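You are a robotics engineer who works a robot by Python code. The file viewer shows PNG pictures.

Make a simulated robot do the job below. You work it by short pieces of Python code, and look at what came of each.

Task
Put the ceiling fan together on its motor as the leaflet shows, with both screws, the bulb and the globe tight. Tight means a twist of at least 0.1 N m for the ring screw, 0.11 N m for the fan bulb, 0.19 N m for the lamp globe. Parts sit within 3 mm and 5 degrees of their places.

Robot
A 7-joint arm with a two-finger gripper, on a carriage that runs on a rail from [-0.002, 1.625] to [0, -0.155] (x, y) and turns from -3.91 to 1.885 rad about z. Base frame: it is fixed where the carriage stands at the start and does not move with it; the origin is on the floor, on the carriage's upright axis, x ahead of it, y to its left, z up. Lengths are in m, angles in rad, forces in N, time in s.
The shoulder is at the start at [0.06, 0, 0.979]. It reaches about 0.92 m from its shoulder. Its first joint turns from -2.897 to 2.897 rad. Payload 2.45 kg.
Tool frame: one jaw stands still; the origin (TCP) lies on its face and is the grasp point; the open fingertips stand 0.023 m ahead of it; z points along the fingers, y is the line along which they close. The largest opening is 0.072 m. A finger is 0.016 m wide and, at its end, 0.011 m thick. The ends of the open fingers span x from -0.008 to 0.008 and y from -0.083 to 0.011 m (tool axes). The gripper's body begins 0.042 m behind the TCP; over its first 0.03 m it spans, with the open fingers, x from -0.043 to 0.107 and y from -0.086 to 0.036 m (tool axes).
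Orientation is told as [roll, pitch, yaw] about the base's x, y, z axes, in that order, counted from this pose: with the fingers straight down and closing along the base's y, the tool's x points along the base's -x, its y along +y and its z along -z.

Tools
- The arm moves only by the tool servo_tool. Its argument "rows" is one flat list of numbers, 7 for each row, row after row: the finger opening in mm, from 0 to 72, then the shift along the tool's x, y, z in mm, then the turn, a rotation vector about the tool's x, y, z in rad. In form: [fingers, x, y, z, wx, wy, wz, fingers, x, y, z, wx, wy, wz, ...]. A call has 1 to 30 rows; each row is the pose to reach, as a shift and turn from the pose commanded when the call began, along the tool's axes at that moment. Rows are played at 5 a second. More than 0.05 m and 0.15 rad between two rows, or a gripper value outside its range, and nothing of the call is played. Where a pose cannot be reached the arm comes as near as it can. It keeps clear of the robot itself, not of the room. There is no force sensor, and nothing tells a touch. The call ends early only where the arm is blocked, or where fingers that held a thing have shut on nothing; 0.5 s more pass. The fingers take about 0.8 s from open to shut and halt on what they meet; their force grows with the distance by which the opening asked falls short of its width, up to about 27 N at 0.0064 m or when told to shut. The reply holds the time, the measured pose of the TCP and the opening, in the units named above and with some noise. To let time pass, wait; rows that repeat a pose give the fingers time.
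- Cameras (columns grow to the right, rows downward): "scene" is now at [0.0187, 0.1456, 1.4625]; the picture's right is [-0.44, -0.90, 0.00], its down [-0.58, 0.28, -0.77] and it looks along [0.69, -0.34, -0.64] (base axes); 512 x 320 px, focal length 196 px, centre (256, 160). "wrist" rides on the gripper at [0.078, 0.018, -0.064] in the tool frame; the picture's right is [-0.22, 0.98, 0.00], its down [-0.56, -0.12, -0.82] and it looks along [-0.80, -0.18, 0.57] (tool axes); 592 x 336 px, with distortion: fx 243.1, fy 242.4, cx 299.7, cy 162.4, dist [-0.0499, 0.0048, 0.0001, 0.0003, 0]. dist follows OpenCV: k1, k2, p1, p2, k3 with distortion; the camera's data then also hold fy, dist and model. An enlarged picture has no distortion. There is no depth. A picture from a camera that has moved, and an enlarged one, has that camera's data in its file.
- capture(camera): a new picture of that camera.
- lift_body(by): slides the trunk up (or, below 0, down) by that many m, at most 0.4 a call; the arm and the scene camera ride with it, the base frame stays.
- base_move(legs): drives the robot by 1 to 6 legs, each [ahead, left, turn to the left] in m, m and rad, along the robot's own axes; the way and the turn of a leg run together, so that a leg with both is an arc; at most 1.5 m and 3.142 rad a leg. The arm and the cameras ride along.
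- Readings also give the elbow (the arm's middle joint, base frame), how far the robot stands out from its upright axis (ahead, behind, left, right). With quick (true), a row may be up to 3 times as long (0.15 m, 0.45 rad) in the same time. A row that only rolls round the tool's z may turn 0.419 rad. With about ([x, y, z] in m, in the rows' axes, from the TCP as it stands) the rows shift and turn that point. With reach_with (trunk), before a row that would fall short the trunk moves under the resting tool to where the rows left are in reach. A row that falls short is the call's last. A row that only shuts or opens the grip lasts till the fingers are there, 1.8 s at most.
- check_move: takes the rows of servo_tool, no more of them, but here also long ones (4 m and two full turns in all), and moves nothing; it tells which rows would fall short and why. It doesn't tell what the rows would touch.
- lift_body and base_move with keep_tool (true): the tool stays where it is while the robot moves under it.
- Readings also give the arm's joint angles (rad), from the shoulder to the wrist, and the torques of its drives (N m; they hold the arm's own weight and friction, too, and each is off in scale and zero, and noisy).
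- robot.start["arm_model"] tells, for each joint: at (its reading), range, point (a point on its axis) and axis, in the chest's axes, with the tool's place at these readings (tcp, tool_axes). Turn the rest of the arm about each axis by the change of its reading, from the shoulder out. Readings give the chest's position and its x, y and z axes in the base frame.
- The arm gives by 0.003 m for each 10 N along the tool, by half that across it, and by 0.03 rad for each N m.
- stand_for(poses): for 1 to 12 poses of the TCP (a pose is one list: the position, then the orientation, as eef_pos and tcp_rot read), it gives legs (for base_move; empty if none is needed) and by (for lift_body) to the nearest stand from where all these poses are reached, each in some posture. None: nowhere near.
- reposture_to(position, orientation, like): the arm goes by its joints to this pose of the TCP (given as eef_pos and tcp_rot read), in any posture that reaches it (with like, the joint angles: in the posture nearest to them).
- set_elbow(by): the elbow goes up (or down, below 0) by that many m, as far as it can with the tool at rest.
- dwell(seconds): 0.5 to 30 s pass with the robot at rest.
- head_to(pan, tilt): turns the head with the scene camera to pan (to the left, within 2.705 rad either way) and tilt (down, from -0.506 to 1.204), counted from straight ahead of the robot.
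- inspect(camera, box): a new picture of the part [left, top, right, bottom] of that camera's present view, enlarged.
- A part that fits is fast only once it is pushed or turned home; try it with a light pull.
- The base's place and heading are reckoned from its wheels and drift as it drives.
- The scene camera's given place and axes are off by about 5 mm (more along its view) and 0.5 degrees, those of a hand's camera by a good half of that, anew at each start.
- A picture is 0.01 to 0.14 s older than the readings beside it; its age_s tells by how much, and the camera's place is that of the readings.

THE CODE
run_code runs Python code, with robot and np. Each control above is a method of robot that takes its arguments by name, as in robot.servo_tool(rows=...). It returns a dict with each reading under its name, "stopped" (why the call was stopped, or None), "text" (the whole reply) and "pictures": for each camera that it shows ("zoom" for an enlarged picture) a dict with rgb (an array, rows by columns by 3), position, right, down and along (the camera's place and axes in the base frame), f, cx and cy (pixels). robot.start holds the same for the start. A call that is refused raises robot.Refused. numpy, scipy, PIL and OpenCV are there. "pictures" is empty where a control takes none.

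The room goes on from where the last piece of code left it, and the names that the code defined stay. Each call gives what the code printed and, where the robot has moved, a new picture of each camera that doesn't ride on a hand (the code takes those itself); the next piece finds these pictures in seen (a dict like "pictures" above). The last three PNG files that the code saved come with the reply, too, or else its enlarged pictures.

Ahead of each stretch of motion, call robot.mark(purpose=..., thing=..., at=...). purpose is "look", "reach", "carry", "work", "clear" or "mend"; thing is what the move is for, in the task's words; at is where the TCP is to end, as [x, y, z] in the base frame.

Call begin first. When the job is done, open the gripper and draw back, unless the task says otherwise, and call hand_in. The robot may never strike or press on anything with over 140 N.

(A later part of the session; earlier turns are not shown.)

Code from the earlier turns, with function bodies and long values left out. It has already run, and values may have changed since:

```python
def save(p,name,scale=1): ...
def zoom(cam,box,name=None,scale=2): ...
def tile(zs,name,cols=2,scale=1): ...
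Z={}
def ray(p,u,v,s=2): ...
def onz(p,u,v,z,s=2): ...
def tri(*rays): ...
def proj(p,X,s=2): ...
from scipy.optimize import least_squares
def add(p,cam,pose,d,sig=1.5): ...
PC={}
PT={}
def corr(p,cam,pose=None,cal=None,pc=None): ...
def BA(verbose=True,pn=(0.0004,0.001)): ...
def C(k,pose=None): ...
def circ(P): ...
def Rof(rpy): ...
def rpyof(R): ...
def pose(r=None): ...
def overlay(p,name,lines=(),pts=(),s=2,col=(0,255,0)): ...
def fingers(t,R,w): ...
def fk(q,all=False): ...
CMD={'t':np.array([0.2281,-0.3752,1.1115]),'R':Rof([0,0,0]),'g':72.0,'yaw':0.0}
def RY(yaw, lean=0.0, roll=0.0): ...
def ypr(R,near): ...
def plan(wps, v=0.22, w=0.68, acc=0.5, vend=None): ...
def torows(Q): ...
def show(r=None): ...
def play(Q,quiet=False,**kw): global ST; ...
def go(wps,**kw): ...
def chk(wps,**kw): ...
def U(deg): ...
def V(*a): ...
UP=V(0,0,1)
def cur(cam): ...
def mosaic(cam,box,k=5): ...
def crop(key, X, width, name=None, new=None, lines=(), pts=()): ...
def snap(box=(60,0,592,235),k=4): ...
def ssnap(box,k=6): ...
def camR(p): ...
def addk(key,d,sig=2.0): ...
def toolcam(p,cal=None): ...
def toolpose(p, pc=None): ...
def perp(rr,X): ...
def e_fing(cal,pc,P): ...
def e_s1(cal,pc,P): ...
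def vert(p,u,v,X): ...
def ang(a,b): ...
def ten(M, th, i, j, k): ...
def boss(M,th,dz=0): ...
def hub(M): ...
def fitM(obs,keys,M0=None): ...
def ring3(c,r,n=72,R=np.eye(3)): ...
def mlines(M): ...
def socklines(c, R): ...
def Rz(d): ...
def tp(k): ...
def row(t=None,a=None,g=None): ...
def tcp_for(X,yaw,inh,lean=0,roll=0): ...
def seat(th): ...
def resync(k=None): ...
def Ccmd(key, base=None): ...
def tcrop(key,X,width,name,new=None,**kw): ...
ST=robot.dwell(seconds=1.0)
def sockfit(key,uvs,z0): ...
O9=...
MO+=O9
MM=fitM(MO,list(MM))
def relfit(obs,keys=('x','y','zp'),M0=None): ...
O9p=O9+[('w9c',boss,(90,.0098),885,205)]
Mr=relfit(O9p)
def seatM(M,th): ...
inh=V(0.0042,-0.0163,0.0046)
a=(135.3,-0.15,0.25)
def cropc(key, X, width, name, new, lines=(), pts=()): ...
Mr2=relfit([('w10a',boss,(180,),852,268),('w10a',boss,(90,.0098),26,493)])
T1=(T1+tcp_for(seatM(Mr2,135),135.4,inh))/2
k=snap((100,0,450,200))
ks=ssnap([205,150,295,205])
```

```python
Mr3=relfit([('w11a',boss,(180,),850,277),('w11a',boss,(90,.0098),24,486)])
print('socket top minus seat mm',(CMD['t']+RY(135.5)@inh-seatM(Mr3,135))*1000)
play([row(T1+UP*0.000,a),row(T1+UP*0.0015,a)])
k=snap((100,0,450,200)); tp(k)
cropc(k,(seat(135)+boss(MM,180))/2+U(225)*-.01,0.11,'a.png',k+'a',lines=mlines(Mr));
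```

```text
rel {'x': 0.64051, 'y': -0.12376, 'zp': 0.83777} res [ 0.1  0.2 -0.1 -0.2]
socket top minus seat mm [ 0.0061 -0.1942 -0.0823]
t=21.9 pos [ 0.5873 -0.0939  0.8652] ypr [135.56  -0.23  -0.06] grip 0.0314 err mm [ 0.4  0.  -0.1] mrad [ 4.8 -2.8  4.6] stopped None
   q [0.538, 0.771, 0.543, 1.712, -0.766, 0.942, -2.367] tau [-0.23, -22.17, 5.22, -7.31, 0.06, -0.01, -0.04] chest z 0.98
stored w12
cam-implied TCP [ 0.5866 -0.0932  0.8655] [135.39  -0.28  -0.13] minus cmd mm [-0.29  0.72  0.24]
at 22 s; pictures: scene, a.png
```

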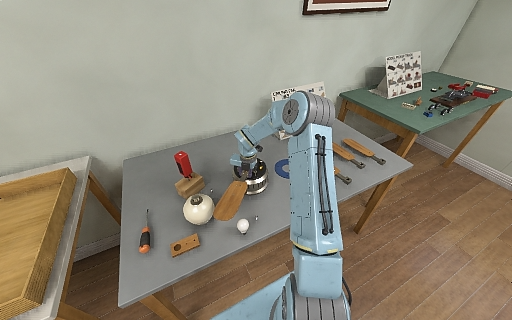

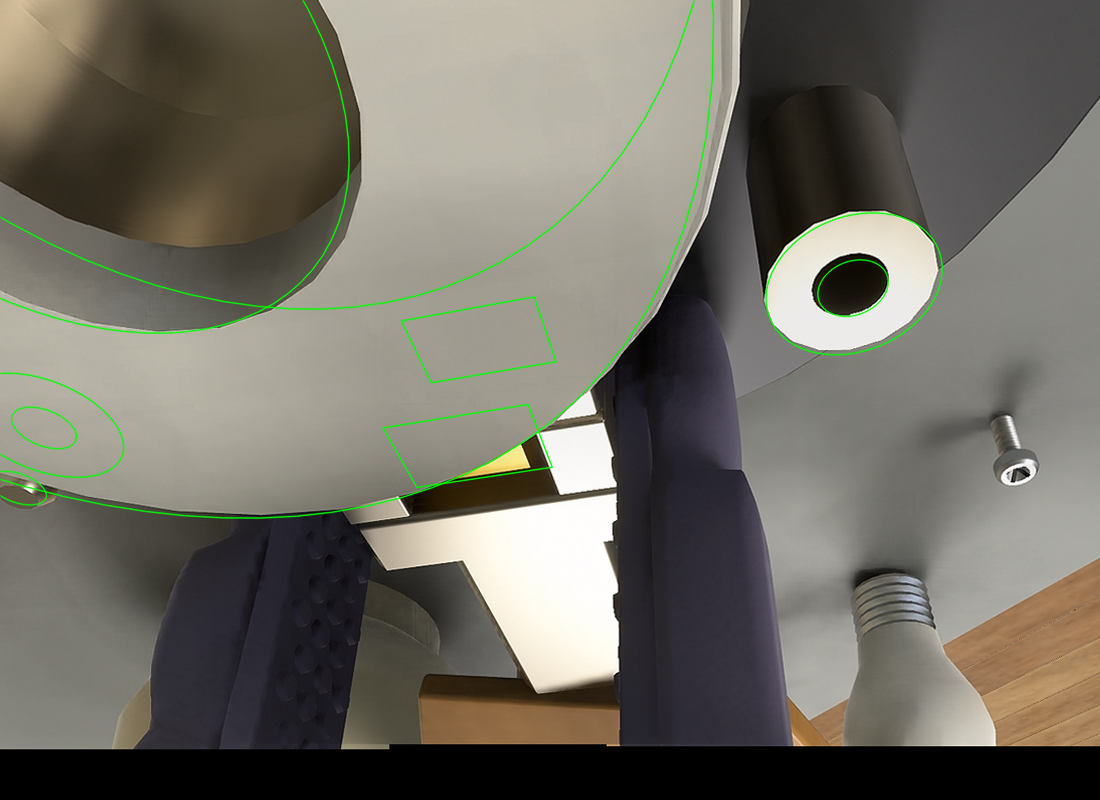

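```python
Mr4=relfit([('w12a',boss,(180,),850,285),('w12a',boss,(90,.0098),25,491)])
print('socket top minus seat mm',(CMD['t']+RY(135.5)@inh-seatM(Mr4,135))*1000)
robot.mark(purpose='work',thing='fan blade',at=T1.tolist())
play([row(T1+UP*z/1000,a) for z in (6,14,20,22,19,14,9,4,0,-3,-5.5,-6)])
k=snap((100,0,450,200)); tp(k)
cropc(k,(seat(135)+boss(MM,180))/2+U(225)*-.01,0.11,'a.png',k+'a');
play([row(T1+UP*z/1000,a) for z in (-3,-1,0.4)])
k=snap((100,0,450,200)); tp(k)
cropc(k,(seat(135)+boss(MM,180))/2+U(225)*-.01,0.11,'b.png',k+'a');
```

```text
rel {'x': 0.64019, 'y': -0.12335, 'zp': 0.83831} res [-0.5 -1.9  0.5  2.1]
socket top minus seat mm [ 0.324  -0.6064  2.8789]
t=24.5 pos [ 0.5865 -0.093   0.8636] ypr [135.45   0.    -0.11] grip 0.0314 err mm [-0.4  0.9  5.8] mrad [ 2.7 -6.3  2.6] stopped None
   q [0.532, 0.775, 0.538, 1.714, -0.768, 0.934, -2.36] tau [-1.39, -15.2, 3.5, -4.6, 0.08, -0.42, -0.01] chest z 0.9799
stored w13
cam-implied TCP [ 0.5863 -0.0928  0.8633] [135.47   0.01  -0.16] minus cmd mm [-0.62  1.16  5.55]
t=25.3 pos [ 0.5866 -0.0931  0.8638] ypr [135.56  -0.23  -0.06] grip 0.0314 err mm [-0.3  0.8 -0.4] mrad [ 4.8 -2.8  4.6] stopped None
   q [0.536, 0.773, 0.541, 1.714, -0.766, 0.937, -2.365] tau [-0.05, -23.03, 5.68, -7.45, 0.14, -0.01, -0.06] chest z 0.9792
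stored w14
cam-implied TCP [ 0.5868 -0.0941  0.8646] [135.41  -0.23  -0.02] minus cmd mm [-0.15 -0.12  0.43]
at 25 s; pictures: scene, a.png, b.png
```

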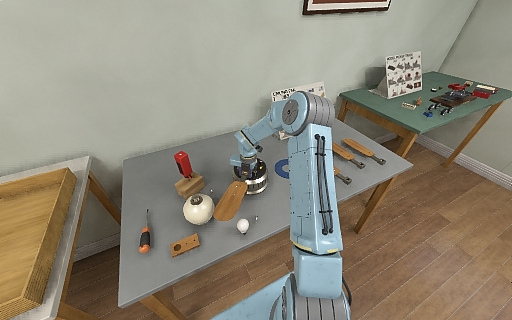

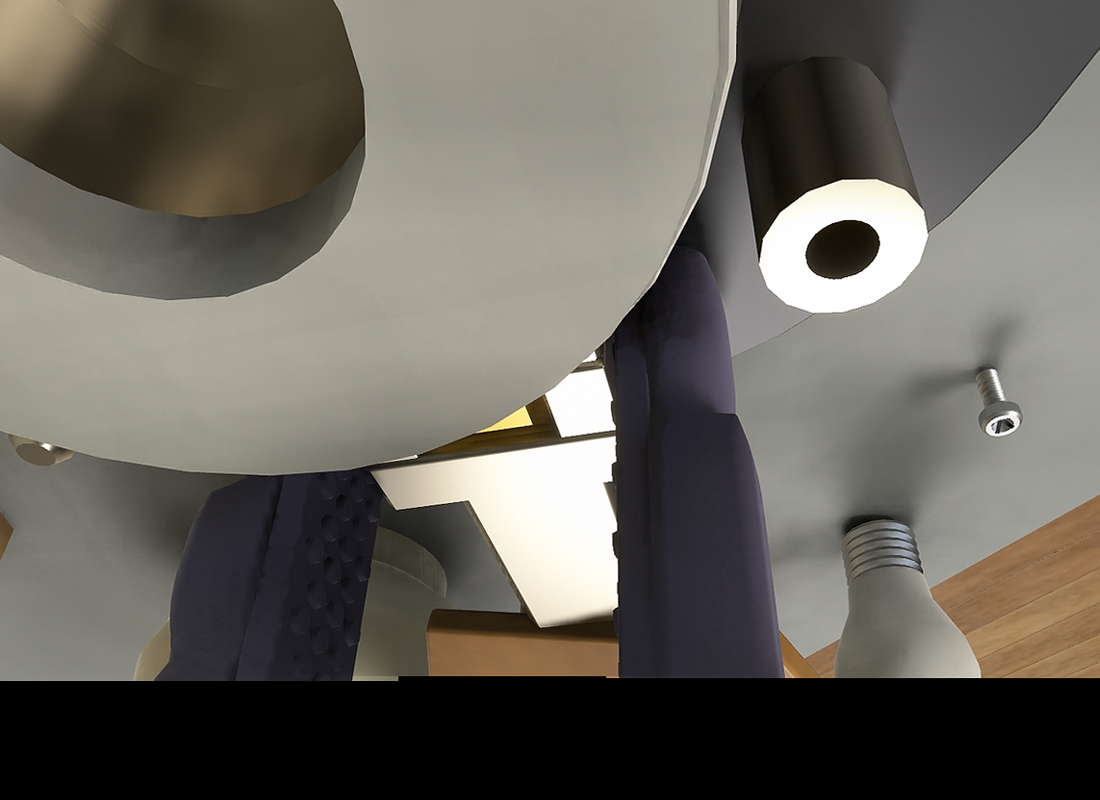

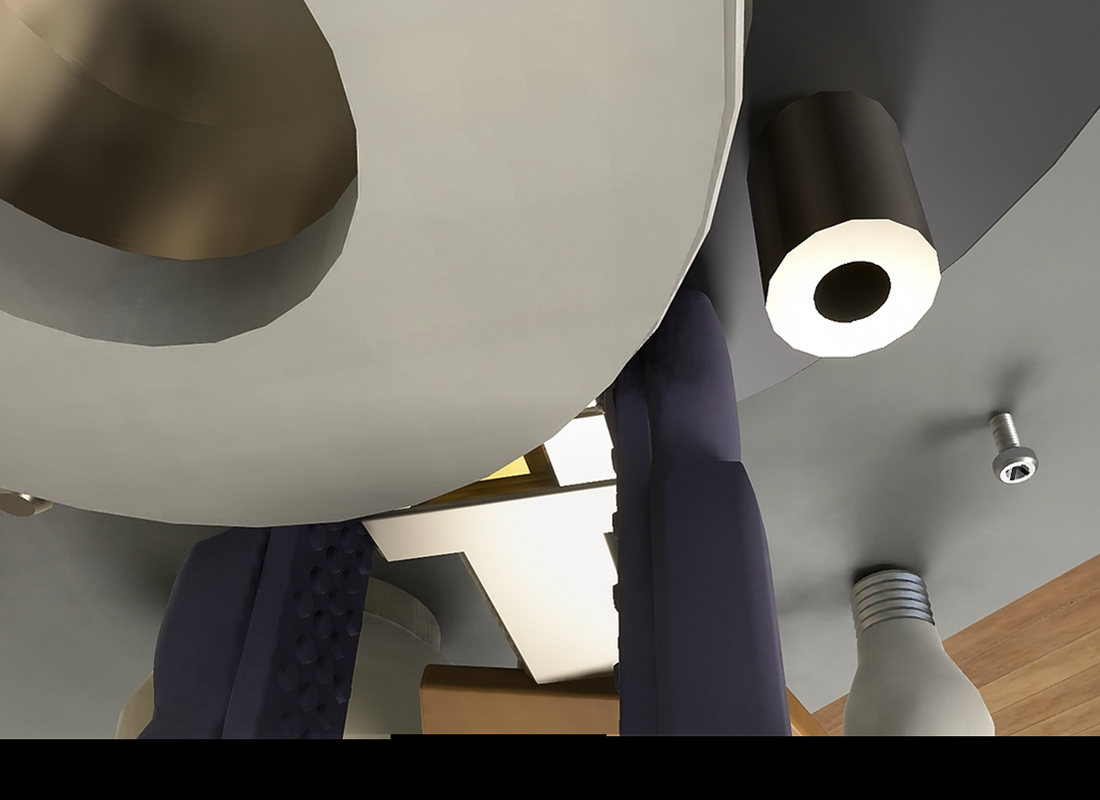

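```python
ims=[tcrop(k,(0.0,-.008,.005),0.04,None,k+'t')[::2,::2] for k in('w11','w12','w13','w14')]
tile(ims,'a.png')
for k,b,pn in(('w13a',(843,250),(36,454)),('w14a',(852,292),(18,504))):
    M_=relfit([(k,boss,(180,))+b,(k,boss,(90,.0098))+pn]); print((Z[k[:-1]]['cmd']['t']+RY(135.5)@inh-seatM(M_,135))*1000)
```

```text
rel {'x': 0.64066, 'y': -0.12378, 'zp': 0.83378} res [ 0.   0.1 -0.  -0.1]
[-0.1452 -0.1722 -0.0902]
rel {'x': 0.6404, 'y': -0.12354, 'zp': 0.83982} res [ 0.1  0.5 -0.1 -0.5]
[ 0.1122 -0.4104  0.2658]
at 25 s; pictures: a.png
```

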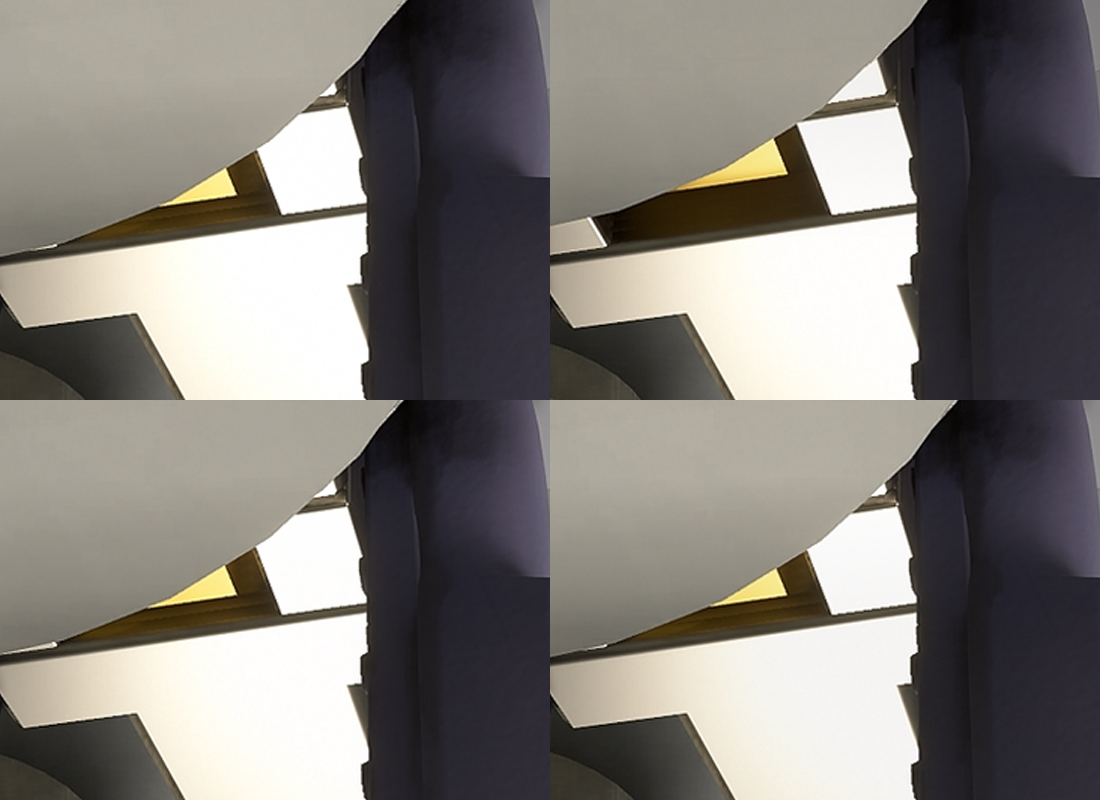

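```python
b2c=np.mean([PT['b2'+c] for c in('Ln','Rn','Re','Le')],0); y2=ang(b2c,PT['b2r3'])+0.5; print(b2c,y2)
def release(T,yaw,g=41,side=0.002):
    a_=ypr(CMD['R'],CMD['yaw'])
    return [row(T,a_,g),row(T+U(yaw+90)*side,a_,g)]
g2=V(*(b2c+U(y2)*0.004+U(y2+90)*0.0162)[:2],0.7638)
robot.mark(purpose='clear',thing='fan blade',at=(T1+UP*0.06).tolist())
play([row(T1-UP*.0005,a,0)]+release(T1-UP*.0005,135))
t0_=CMD['t'].copy()
robot.mark(purpose='reach',thing='fan blade',at=g2.tolist())
W=[(t0_+UP*0.03,135.3,42),(t0_+V(-.005,-.012,0.07),131,44),(g2+V(.02,.06,0.13),y2+12,46),(g2+UP*0.055+U(y2+90)*0.004,y2,46),(g2+UP*0.024+U(y2+90)*0.004,y2,46)]
go(W,w=0.72)
k=snap((0,0,592,235)); tp(k); cropc(k,b2c+U(y2)*.01,0.1,'a.png',k+'a',lines=socklines(b2c,Rz(y2)))
ks=ssnap([170,130,300,240]); crop(ks,seat(135)+U(135)*.08,0.36,'c.png',ks+'a',lines=mlines(MM));
```

```text
[ 0.423  -0.5571  0.7592] 10.546218671900505
t=26.6 pos [ 0.5863 -0.0957  0.8628] ypr [135.5   -0.11   0.34] grip 0.0407 err mm [ 0.8 -0.4 -0.5] mrad [-1.6  0.7  3.6] stopped None
   q [0.534, 0.773, 0.536, 1.714, -0.77, 0.941, -2.365] tau [-0.28, -21.05, 5.16, -6.04, 0.05, -0.25, -0.04] chest z 0.9794
t=31.2 pos [ 0.4222 -0.5372  0.7857] ypr [10.6  0.   0. ] grip 0.0465 err mm [-1.  -0.7 -2.1] mrad [0.  0.  0.9] stopped None
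   q [1.005, 1.063, 0.058, 1.194, -0.342, 1.035, -1.398] tau [-0.26, -28.03, 1.14, -7.94, 0.05, -0.3, -0.03] chest z 0.9797
stored w15
cam-implied TCP [ 0.4225 -0.5375  0.7875] [10.56 -0.    0.02] minus cmd mm [-0.69 -1.   -0.3 ]
stored s5
at 31 s; pictures: scene, a.png, c.png
```

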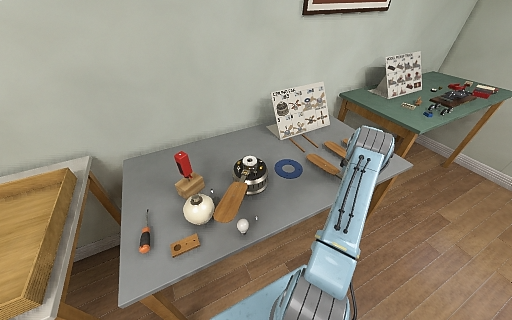

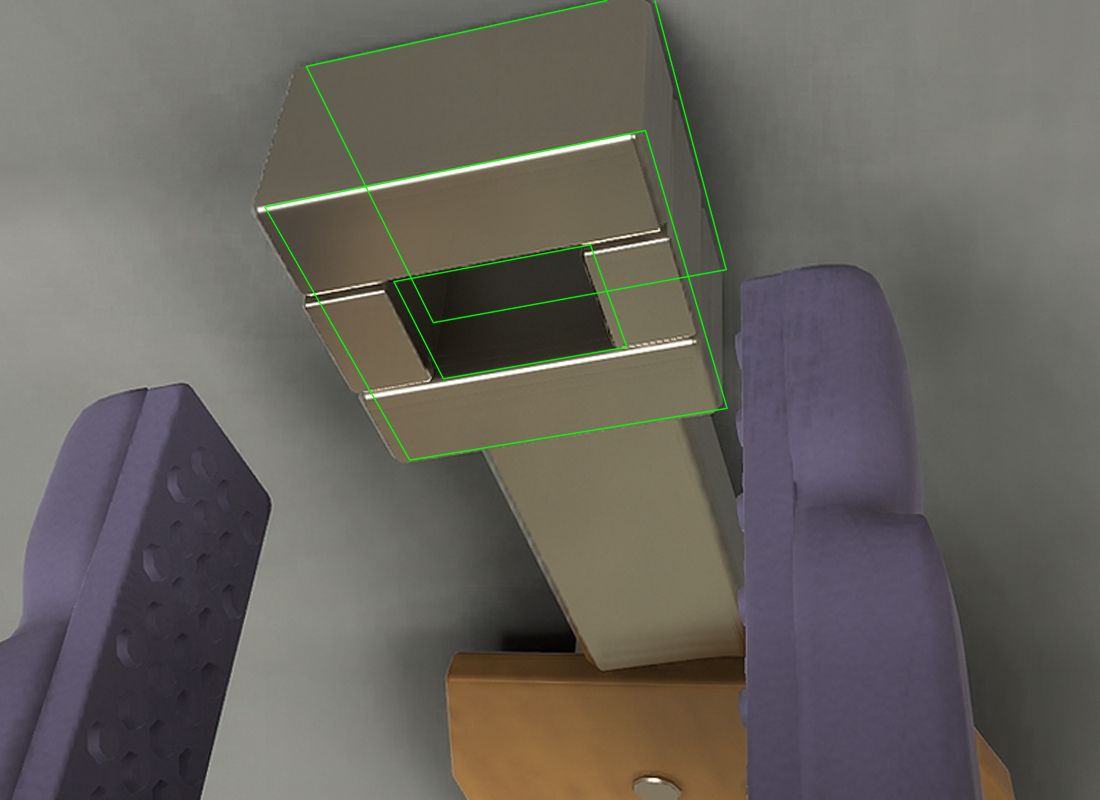

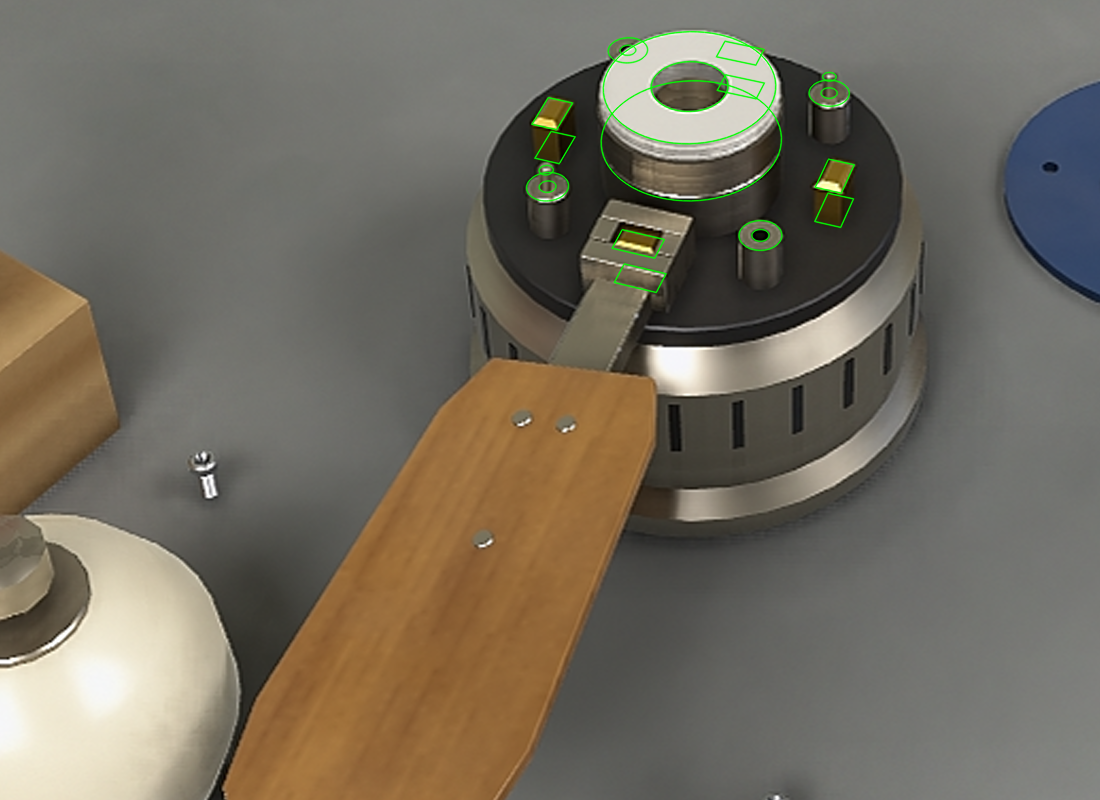

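```python
print('b1 r3 on motor',vert(C('s5a'),483,539,seat(135)+U(135.35)*.1345),'expected z',MM['zp']+.0172)
def sockmeas(key,uvs,z=0.7592):
    p=Ccmd(key); cs=[onz(p,*uv,z) for uv in uvs]
    print(np.mean(cs,0),[round(np.linalg.norm(cs[i]-cs[(i+1)%4])*1000,2) for i in range(4)],'yaw',(ang(cs[0],cs[1])-90+180)%360-180,ang(cs[0],cs[3]),ang(cs[1],cs[2])); return np.mean(cs,0)
b2c=sockmeas('w15a',[(252,208),(637,133),(720,411),(399,463)]); print(ang(onz(Ccmd('w15a'),485,450,.752),onz(Ccmd('w15a'),601,670,.752)))
addk('w15a',{'b2Re':(252,208),'b2Le':(637,133),'b2Ln':(720,411),'b2Rn':(399,463)},3)
g2=V(*(b2c+U(y2)*0.004+U(y2+90)*0.0162)[:2],0.7638)
robot.mark(purpose='reach',thing='fan blade',at=g2.tolist())
play(list(plan([(g2+UP*.008+U(y2+90)*.002,y2,None),(g2,y2,None)],v=0.07))+[row(g2,y2,0),row(g2,y2,0)])
k=snap((130,30,420,230)); tp(k); tcrop(k,(-.005,-.016,.005),0.1,'a.png',k+'a');
```

```text
b1 r3 on motor (array([0.5051, 0.0099, 0.852 ]), [0.58, 0.58]) expected z 0.8565323339236964
[ 0.4232 -0.558   0.7592] [np.float64(31.35), np.float64(29.1), np.float64(31.44), np.float64(29.28)] yaw 10.182194951310237 10.3064242265616 10.48045662927181
11.405572519003666
t=33.3 pos [ 0.423  -0.5408  0.7639] ypr [10.6  0.   0. ] grip 0.0317 err mm [-1.2  0.5  0.1] mrad [0.  0.  0.9] stopped None
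   q [1.009, 1.11, 0.058, 1.166, -0.339, 1.012, -1.395] tau [-0.76, -27.72, 0.86, -7.61, 0.01, -0.26, -0.05] chest z 0.9796
stored w16
cam-implied TCP [ 0.4229 -0.5418  0.7644] [10.6  -0.04 -0.05] minus cmd mm [-1.26 -0.52  0.57]
at 33 s; pictures: scene, a.png
```

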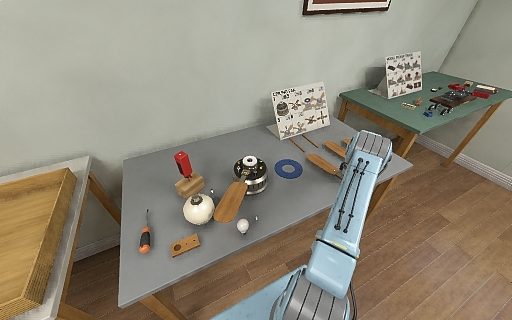

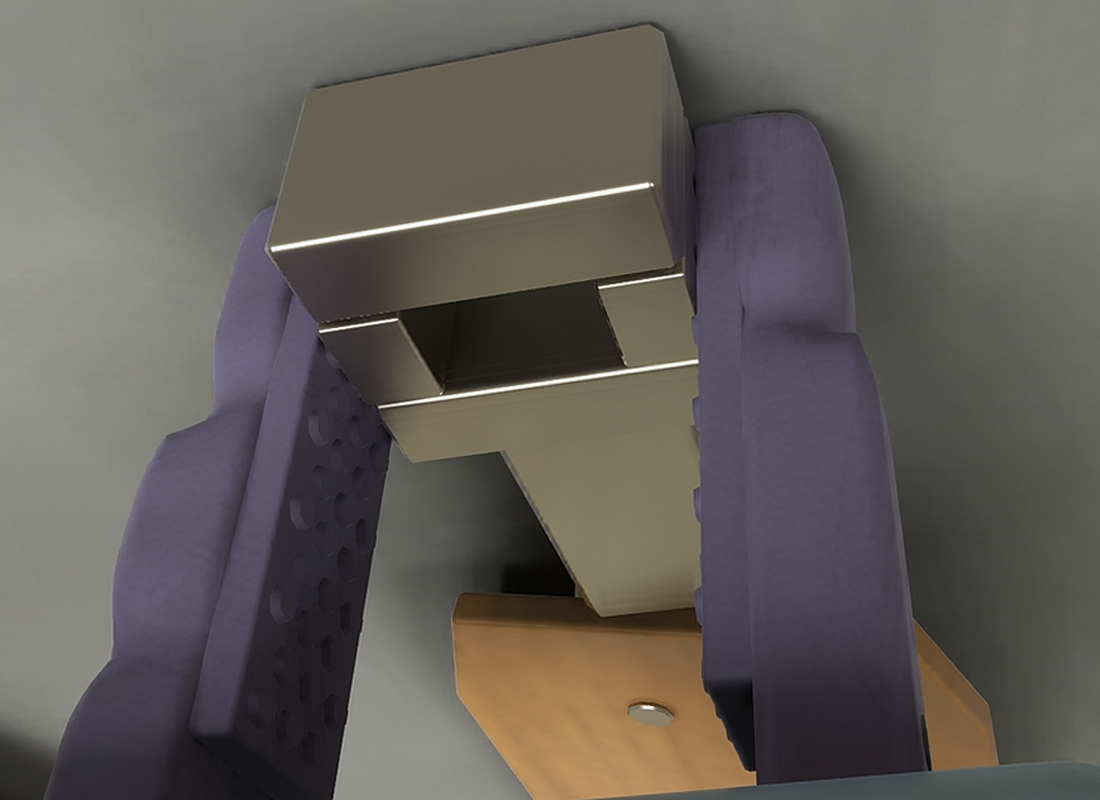

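```python
ims=[crop(k,seat(135)+U(135)*.03,0.15,None,k+'t')[::2,::2] for k in('s4','s5')]
tile(ims,'a.png',scale=1.2)
for k,uvs,b in(('s4a',[(329,731),(413,742)],(786,394)),('s5a',[(521,418),(566,423)],(760,235))):
    print(k,[onz(C(k),*uv,0.8565) for uv in uvs],onz(C(k),*b,0.859))
crop('s5',seat(135),0.09,'b.png','s5b',lines=socklines(seat(135),Rz(135.35)));
```

```text
s4a [array([ 0.5457, -0.0197,  0.8565]), array([ 0.5371, -0.0315,  0.8565])] [ 0.5828 -0.1242  0.859 ]
s5a [array([ 0.543 , -0.0178,  0.8565]), array([ 0.5345, -0.0301,  0.8565])] [ 0.5831 -0.1241  0.859 ]
at 33 s; pictures: a.png, b.png
```

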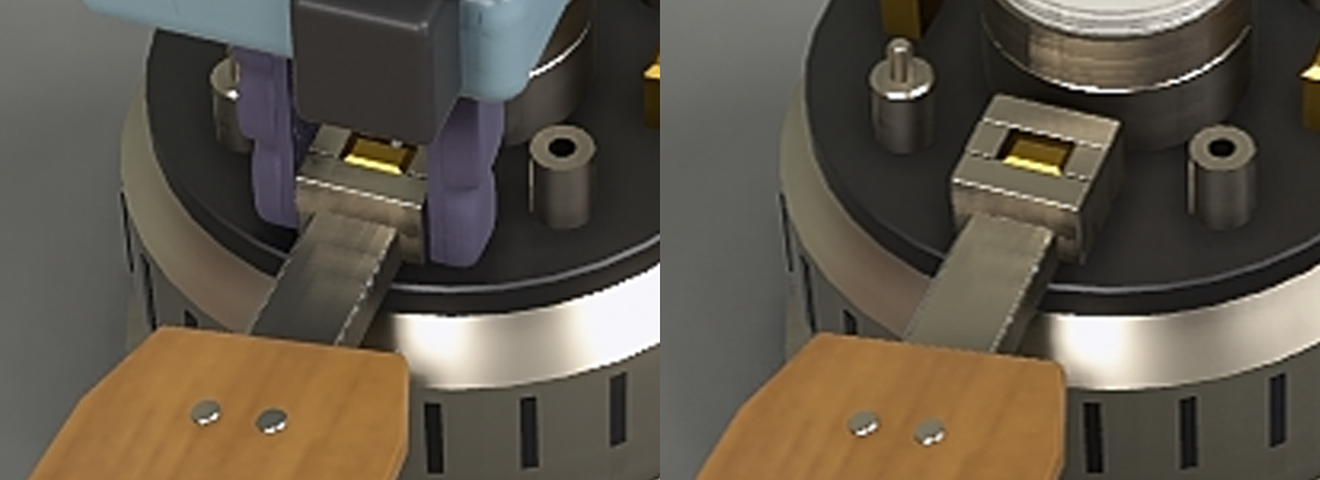

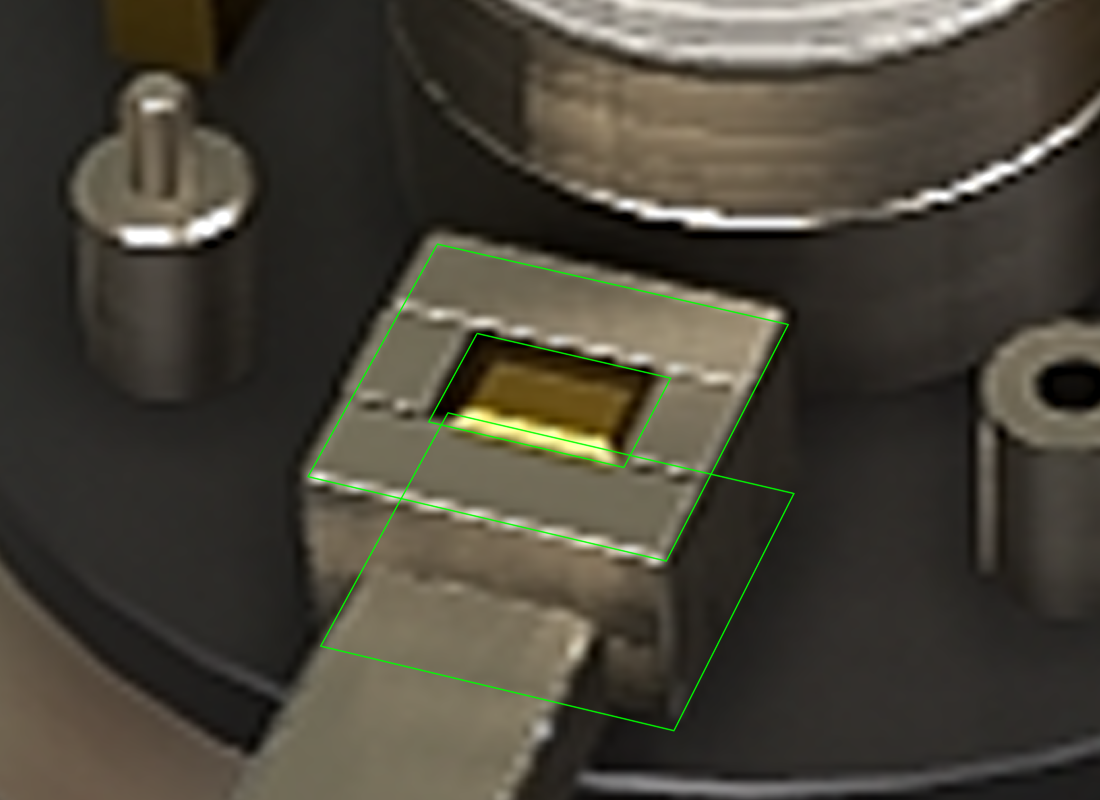

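```python
inh=sockfit('w16a',dict(Re=(266,250),Le=(655,182),Rn=(410,463),hRe=(399,312),hRn=(446,394),hLn=(629,368)),0.0046); print(inh)
MM.update(x=.6401,y=-.1238)
ya=45+MM['yaw']; a=(ya,-0.2,0)
T2=tcp_for(seat(45),ya,inh); print(T2)
W=[(g2+UP*0.03,y2,None),(V(0.45,-0.49,0.89),y2+3,None),(V(0.51,-0.37,0.94),y2+12,None),(T2+V(-.006,-.012,0.072),(ya-1,-.2,0),None),(T2+UP*0.03,a,None)]
Q=plan(W,v=0.18,acc=1.0,vend=0.7); print(len(Q))
robot.mark(purpose='carry',thing='fan blade',at=T2.tolist())
play(Q)
k=snap((0,0,592,235)); t,R=tp(k)
cropc(k,seat(45)-U(45)*0.008+UP*0.005,0.135,'a.png',k+'a',lines=mlines(MM));
```

```text
[[  3.63 -16.38   4.6 ]
 [  3.72 -16.21   4.6 ]
 [  3.6  -16.47   4.6 ]
 [  3.79 -16.05   4.6 ]
 [  3.83 -16.19   4.6 ]
 [  3.74 -16.26   4.6 ]]
[ 0.0037 -0.0163  0.0046]
[ 0.6698 -0.0706  0.8634]
23
t=38.4 pos [ 0.6713 -0.0711  0.8939] ypr [45.15 -0.4   0.11] grip 0.0317 err mm [ 1.5 -0.5  0.5] mrad [ 3.9 -1.1 -3.4] stopped None
   q [0.23, 0.836, 0.201, 1.342, -0.485, 1.145, -1.096] tau [-0.49, -25.51, 2.1, -8.93, 0.0, -0.13, -0.12] chest z 0.9796
stored w17
cam-implied TCP [ 0.6695 -0.0718  0.8937] [45.07 -0.43  0.11] minus cmd mm [-0.3  -1.24  0.22]
at 38 s; pictures: scene, a.png
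```

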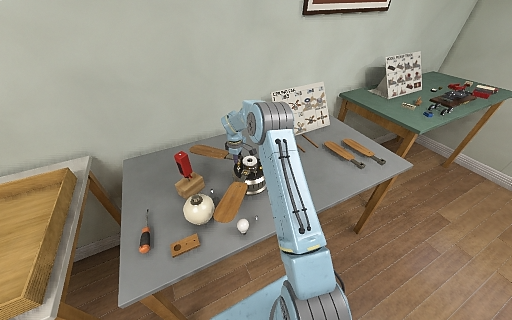

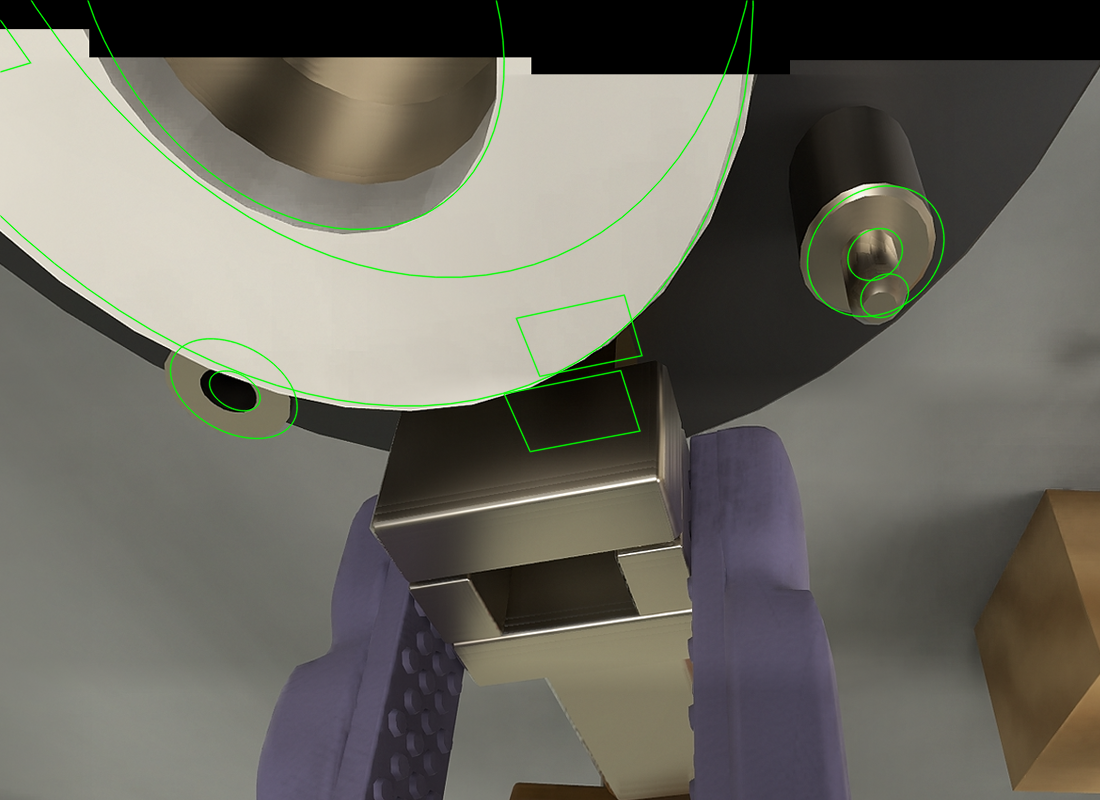

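```python
Mr=relfit([('w17a',boss,(0,),229,390),('w17a',boss,(90,.0098),878,305),('w17a',boss,(90,0),868,251)])
addk('w17a',{'bossF':(229,390),'pinLt':(878,305)},1.5); addk('w9c',{'pinLt':(885,205)})
print(sockfit('w17a',dict(Re=(369,527),Le=(660,475),Rn=(478,686)),0.0046))
def insert(th,Mr,inh,a,lean=0):
    T=tcp_for(seatM(Mr,th),th+Mr['yaw'],inh,lean); print('T',T)
    robot.mark(purpose='work',thing='fan blade',at=T.tolist())
    play([row(T+UP*z/1000,a) for z in (26,22,18.5,14,9,4,0,-2.5,-3.5)])
    return T
a=(45.55,0.1,-0.1)
T2=insert(45,Mr,inh,a)
k=snap((0,0,450,200)); tp(k)
cropc(k,seat(45)-U(45)*0.002+UP*0.005,0.135,'a.png',k+'a');
```

```text
rel {'x': 0.64046, 'y': -0.12456, 'zp': 0.83907} res [-0.3 -0.7  0.8 -1.3 -0.6  2. ]
[[  3.82 -16.45   4.6 ]
 [  4.04 -16.14   4.6 ]
 [  3.74 -16.37   4.6 ]]
[ 0.0039 -0.0163  0.0046]
T [ 0.6702 -0.0713  0.8632]
t=40.4 pos [ 0.6687 -0.0704  0.862 ] ypr [45.66 -0.06 -0.17] grip 0.0317 err mm [-1.5  0.9  2.3] mrad [ 1.1 -2.8  2. ] stopped None
   q [0.227, 0.876, 0.195, 1.363, -0.478, 1.075, -1.072] tau [-1.08, -20.32, 1.87, -4.97, 0.08, 0.39, -0.05] chest z 0.9797
stored w18
cam-implied TCP [ 0.6701 -0.072   0.8626] [45.63 -0.11 -0.1 ] minus cmd mm [-0.07 -0.64  2.91]
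at 40 s; pictures: scene, a.png
```

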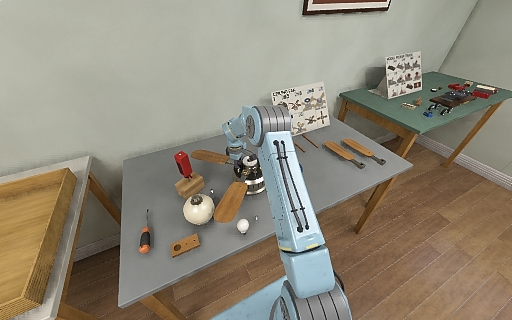

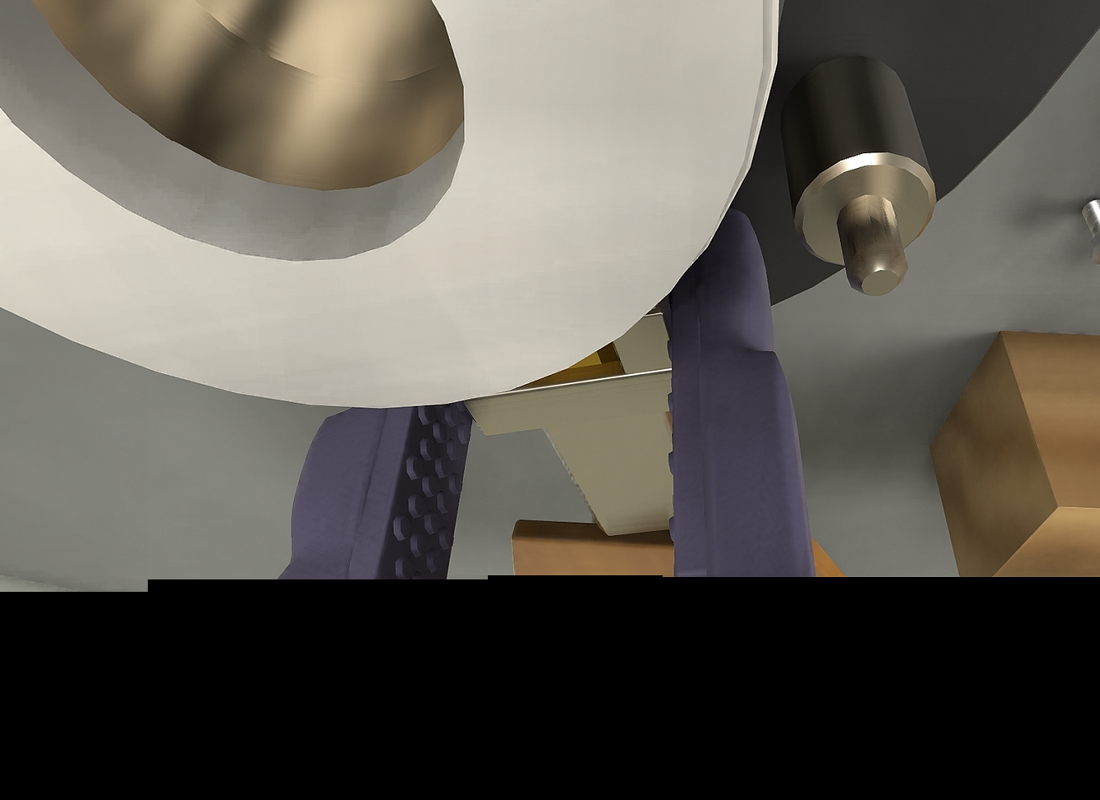

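```python
tile([tcrop(k,(-.02,-.016,.005),0.1,None,k+'t')[::2,::2] for k in('w3','w4')]+[tcrop(k,(0.0,-.008,.005),0.04,None,k+'t')[::2,::2] for k in('w13','w18')],'a.png')
robot.mark(purpose='clear',thing='fan blade',at=(T2+UP*0.07).tolist())
play([row(T2-UP*.0005,a,0)]+release(T2-UP*.0005,45))
t0_=CMD['t'].copy()
go([(t0_+UP*0.03,45.5,43),(t0_+V(-.008,-.008,0.072),45.5,46)],v=0.15)
BA(False,pn=(0.0007,0.001))
for n in('bossN','bossF','sock','scrA','scrB','rhN','b2Le','scrAf'): print(n,PT[n])
b3c=np.mean([PT['b3'+c] for c in('Ln','Rn','Re','Le')],0); y3=ang(b3c,PT['b3r3'])+0.4
b4c=np.mean([onz(C('w_b234'),u,v,0.7592) for u,v in [(75,297),(139,277),(199,331),(137,349)]],0); y4=ang(b4c,onz(C('s_b234'),784,158,0.757))+0.4
print(b3c,y3,b4c,y4)
```

```text
t=41.7 pos [ 0.6666 -0.0705  0.8633] ypr [45.66 -0.06 -0.17] grip 0.0404 err mm [-2.2 -0.6  0.6] mrad [ 1.1 -2.8  2. ] stopped None
   q [0.227, 0.869, 0.197, 1.377, -0.476, 1.066, -1.066] tau [-0.2, -25.9, 2.62, -7.66, 0.01, -0.28, 0.0] chest z 0.9796
t=43.2 pos [ 0.6605 -0.0787  0.9344] ypr [45.66 -0.17 -0.23] grip 0.0465 err mm [-0.3 -0.8 -0.3] mrad [-0.7 -5.   2.9] stopped None
   q [0.244, 0.766, 0.202, 1.347, -0.499, 1.222, -1.15] tau [-0.85, -23.94, 2.13, -8.74, -0.07, -0.13, -0.05] chest z 0.9796
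cost 29.73119906792634 n 153
cal s [-1.8635  0.2528 -5.7548 -8.7818 -3.3136  2.7339] sd [1.6721 1.7507 1.5938 1.9424 1.8961 1.5479]
cal w [-3.2809  1.5638  0.2838 -3.7307 -1.0328  1.2292] sd [0.2994 0.3076 0.5024 1.2073 1.4049 1.1738]
bossN [ 0.5829 -0.1248  0.8591]
bossF [ 0.6966 -0.1251  0.8593]
sock [ 0.6397 -0.1248  0.8845]
scrA [ 0.434  -0.0564  0.7595]
scrB [0.6609 0.0683 0.7598]
rhN [ 0.5917 -0.3137  0.7447]
b2Le [ 0.4055 -0.5449  0.7593]
scrAf [ 0.4339 -0.0564  0.7403]
[ 0.4711 -0.7087  0.7594] 3.9762907927008264 [ 0.4431 -0.8361  0.7592] 4.3179917967782115
at 43 s; pictures: scene, a.png
```

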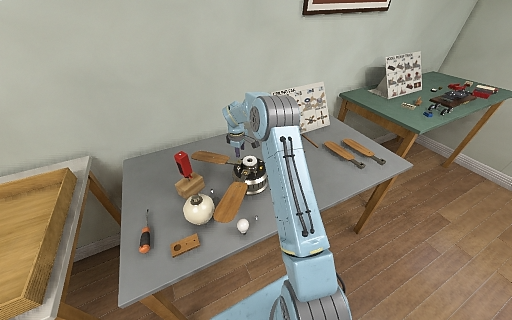

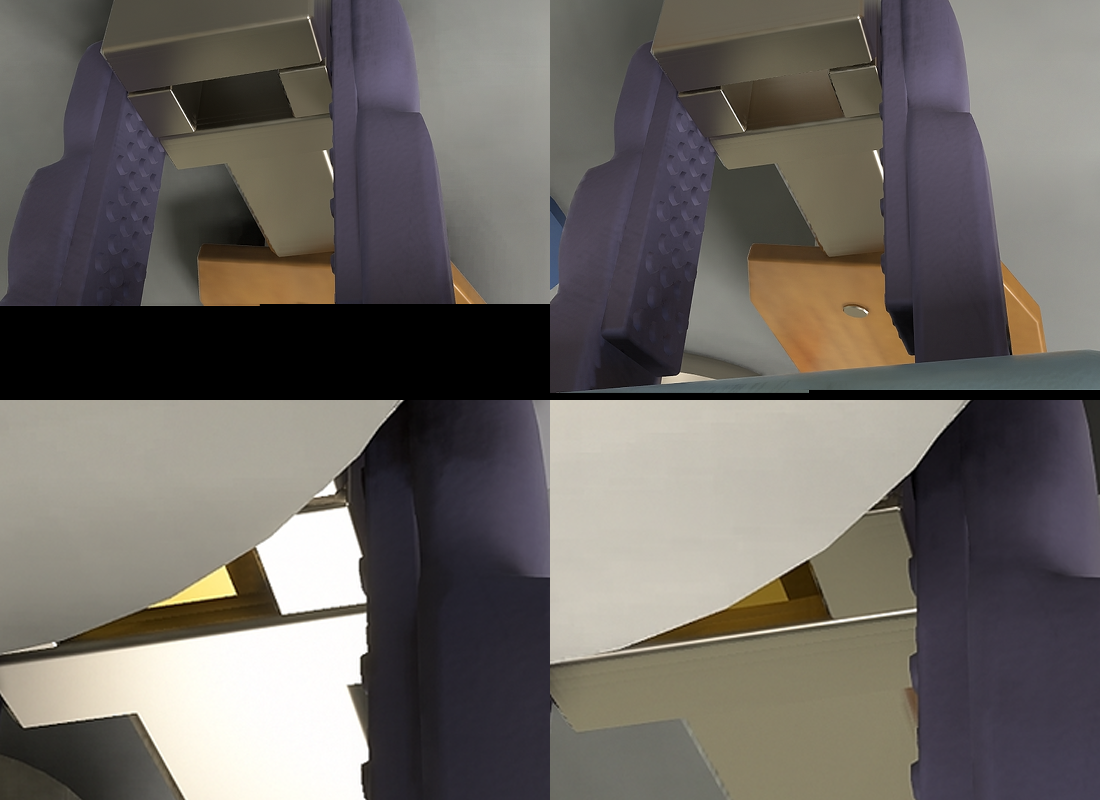

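```python
robot.mark(purpose='reach',thing='fan blade',at=[0.474,-0.692,0.764])
before=dict(CMD); st0=ST
r=robot.base_move(legs=[[0,-0.155,0],[0,0,-0.82]]); ST=r; print(r['text'],r['pictures'].keys())
def chest(st): return np.array(st['chest position']),np.array(st['chest axes']).T
def ride(st0,st1):
    (c0,A0),(c1,A1)=chest(st0),chest(st1)
    d=np.degrees(np.arctan2(A1[1,0],A1[0,0])-np.arctan2(A0[1,0],A0[0,0]))
    CMD['t']=c1+Rz(d)@(CMD['t']-c0); CMD['R']=Rz(d)@CMD['R']; CMD['yaw']+=d
ride(st0,ST); show()
```

```text
time: 46.9
eef_pos: [0.394, -0.6889, 0.9339]
tcp_rot: [-0.001, -0.003, -0.022]
grip_width: 0.0465
joint angles: [0.244, 0.766, 0.202, 1.347, -0.499, 1.222, -1.148]
joint torques: [-0.83, -24.42, 1.78, -8.5, -0.11, -0.2, 0.01]
elbow: [0.1975, -0.4619, 1.2457]
trunk travel left (down, up): [-0.463, 0.127]
robot x, y, heading: [-0.0009, -0.1525, -0.824]
stands out: [0.732, 1.537, 1.443, 0.234]
chest position: [0.0005, -0.1522, 0.9793]
chest axes: [[0.6823, -0.7311, -0.0001], [0.7311, 0.6823, -0.0001], [0.0001, 0.0, 1.0]]
head pan, tilt: [-0.459, 0.698] dict_keys([])
t=46.9 pos [ 0.394  -0.6889  0.9339] ypr [-1.26 -0.17 -0.06] grip 0.0465 err mm [-0.9 -0.8 -0.5] mrad [-1.1 -3.   3.8] stopped None
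   q [0.244, 0.766, 0.202, 1.347, -0.499, 1.222, -1.148] tau [-0.83, -24.42, 1.78, -8.5, -0.11, -0.2, 0.01] chest z 0.9793
at 47 s; pictures: scene
```

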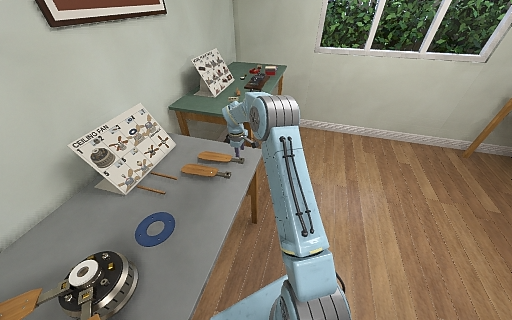

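```python
k=snap((0,0,592,235)); tp(k)
cropc(k,(b3c+b4c)/2+V(.04,0,0),0.33,'a.png',k+'a',lines=socklines(b3c,Rz(y3))+socklines(b4c,Rz(y4)))
ks=ssnap([40,140,260,320]); crop(ks,V(.635,-.23,.8),0.42,'b.png',ks+'a',lines=mlines(MM),pts=[PT[n] for n in('rhN','rhL','rhF','rhR')]);
```

```text
stored w19
cam-implied TCP [ 0.3942 -0.6889  0.9348] [-1.33 -0.22 -0.24] minus cmd mm [-0.7  -0.77  0.4 ]
stored s6
at 47 s; pictures: a.png, b.png
```

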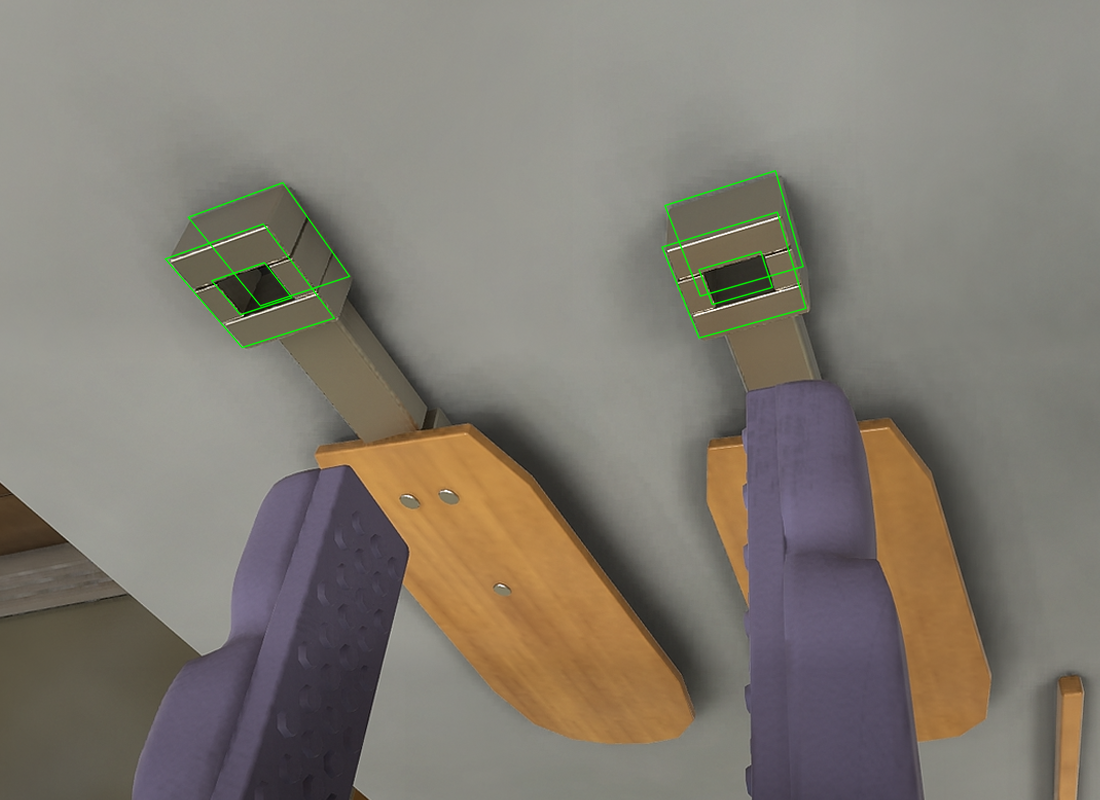

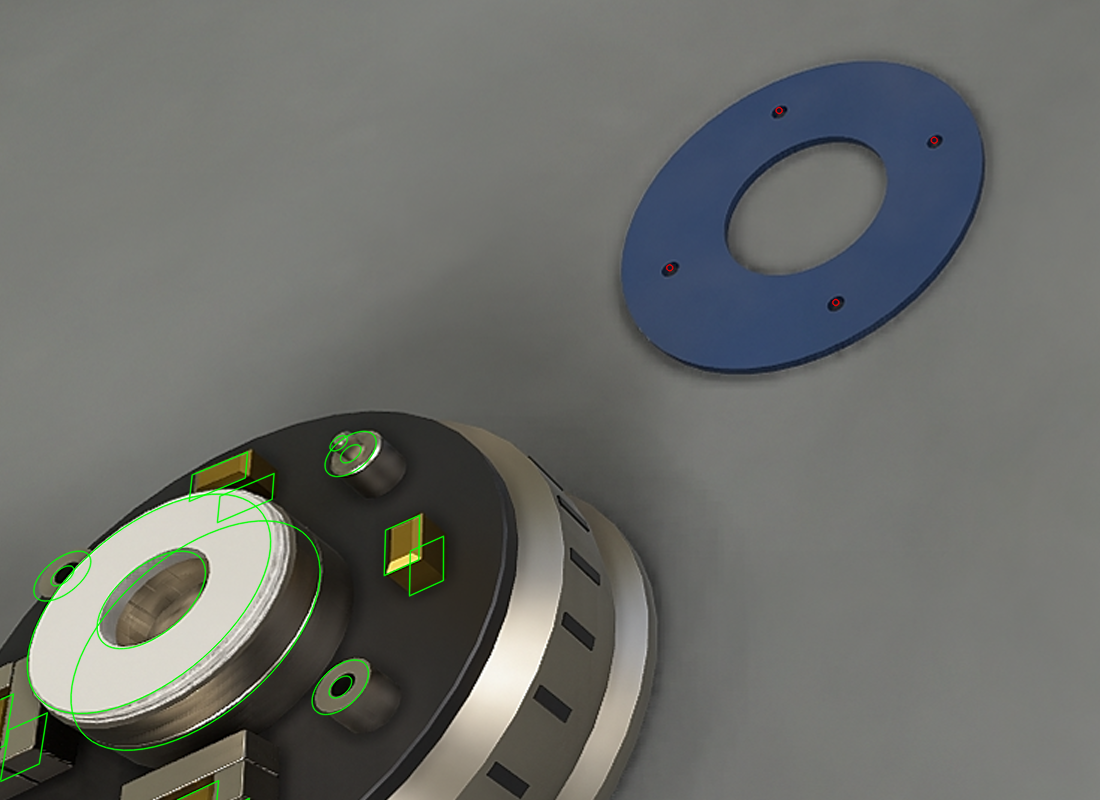

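```python
b3c=sockmeas('w19a',[(665,250),(783,216),(809,312),(701,339)]); b4c=sockmeas('w19a',[(169,261),(269,226),(337,319),(246,349)])
p=Ccmd('w19a'); r3=onz(p,502,589,.7571); rm=(onz(p,409,501,.7557)+onz(p,449,497,.7583))/2; y4=ang(rm,r3); print(y4,ang(b4c,r3))
y3=4.0
g3=V(*(b3c+U(y3)*0.004+U(y3+90)*0.0162)[:2],0.7638)
robot.mark(purpose='reach',thing='fan blade',at=g3.tolist())
go([(g3+UP*0.06+U(y3+90)*0.004-U(y3)*.005,y3,46),(g3+UP*0.024+U(y3+90)*0.004,y3,46)])
k=snap((100,0,450,235)); tp(k); cropc(k,b3c+U(y3)*.008,0.11,'a.png',k+'a',lines=socklines(b3c,Rz(y3)));
```

```text
[ 0.4723 -0.7081  0.7592] [np.float64(31.66), np.float64(28.96), np.float64(31.17), np.float64(28.54)] yaw 3.179210667041332 3.844539855008296 2.859962838294821
[ 0.4438 -0.8354  0.7592] [np.float64(31.55), np.float64(28.59), np.float64(30.82), np.float64(28.97)] yaw 4.119898372513973 4.813724061085499 3.3472754649685266
4.784936089000292 4.451102072878179
t=48.6 pos [ 0.4751 -0.6859  0.7875] ypr [ 4.41  0.06 -0.34] grip 0.0465 err mm [ 0.2  1.7 -0.3] mrad [-6.1  0.6  7.2] stopped None
   q [0.122, 1.086, 0.195, 1.157, -0.511, 1.068, -1.075] tau [-0.96, -27.02, 2.17, -7.92, -0.01, -0.28, -0.01] chest z 0.9793
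stored w20
cam-implied TCP [ 0.4737 -0.6884  0.7879] [ 4.18 -0.05 -0.33] minus cmd mm [-1.17 -0.79  0.08]
at 49 s; pictures: scene, a.png
```

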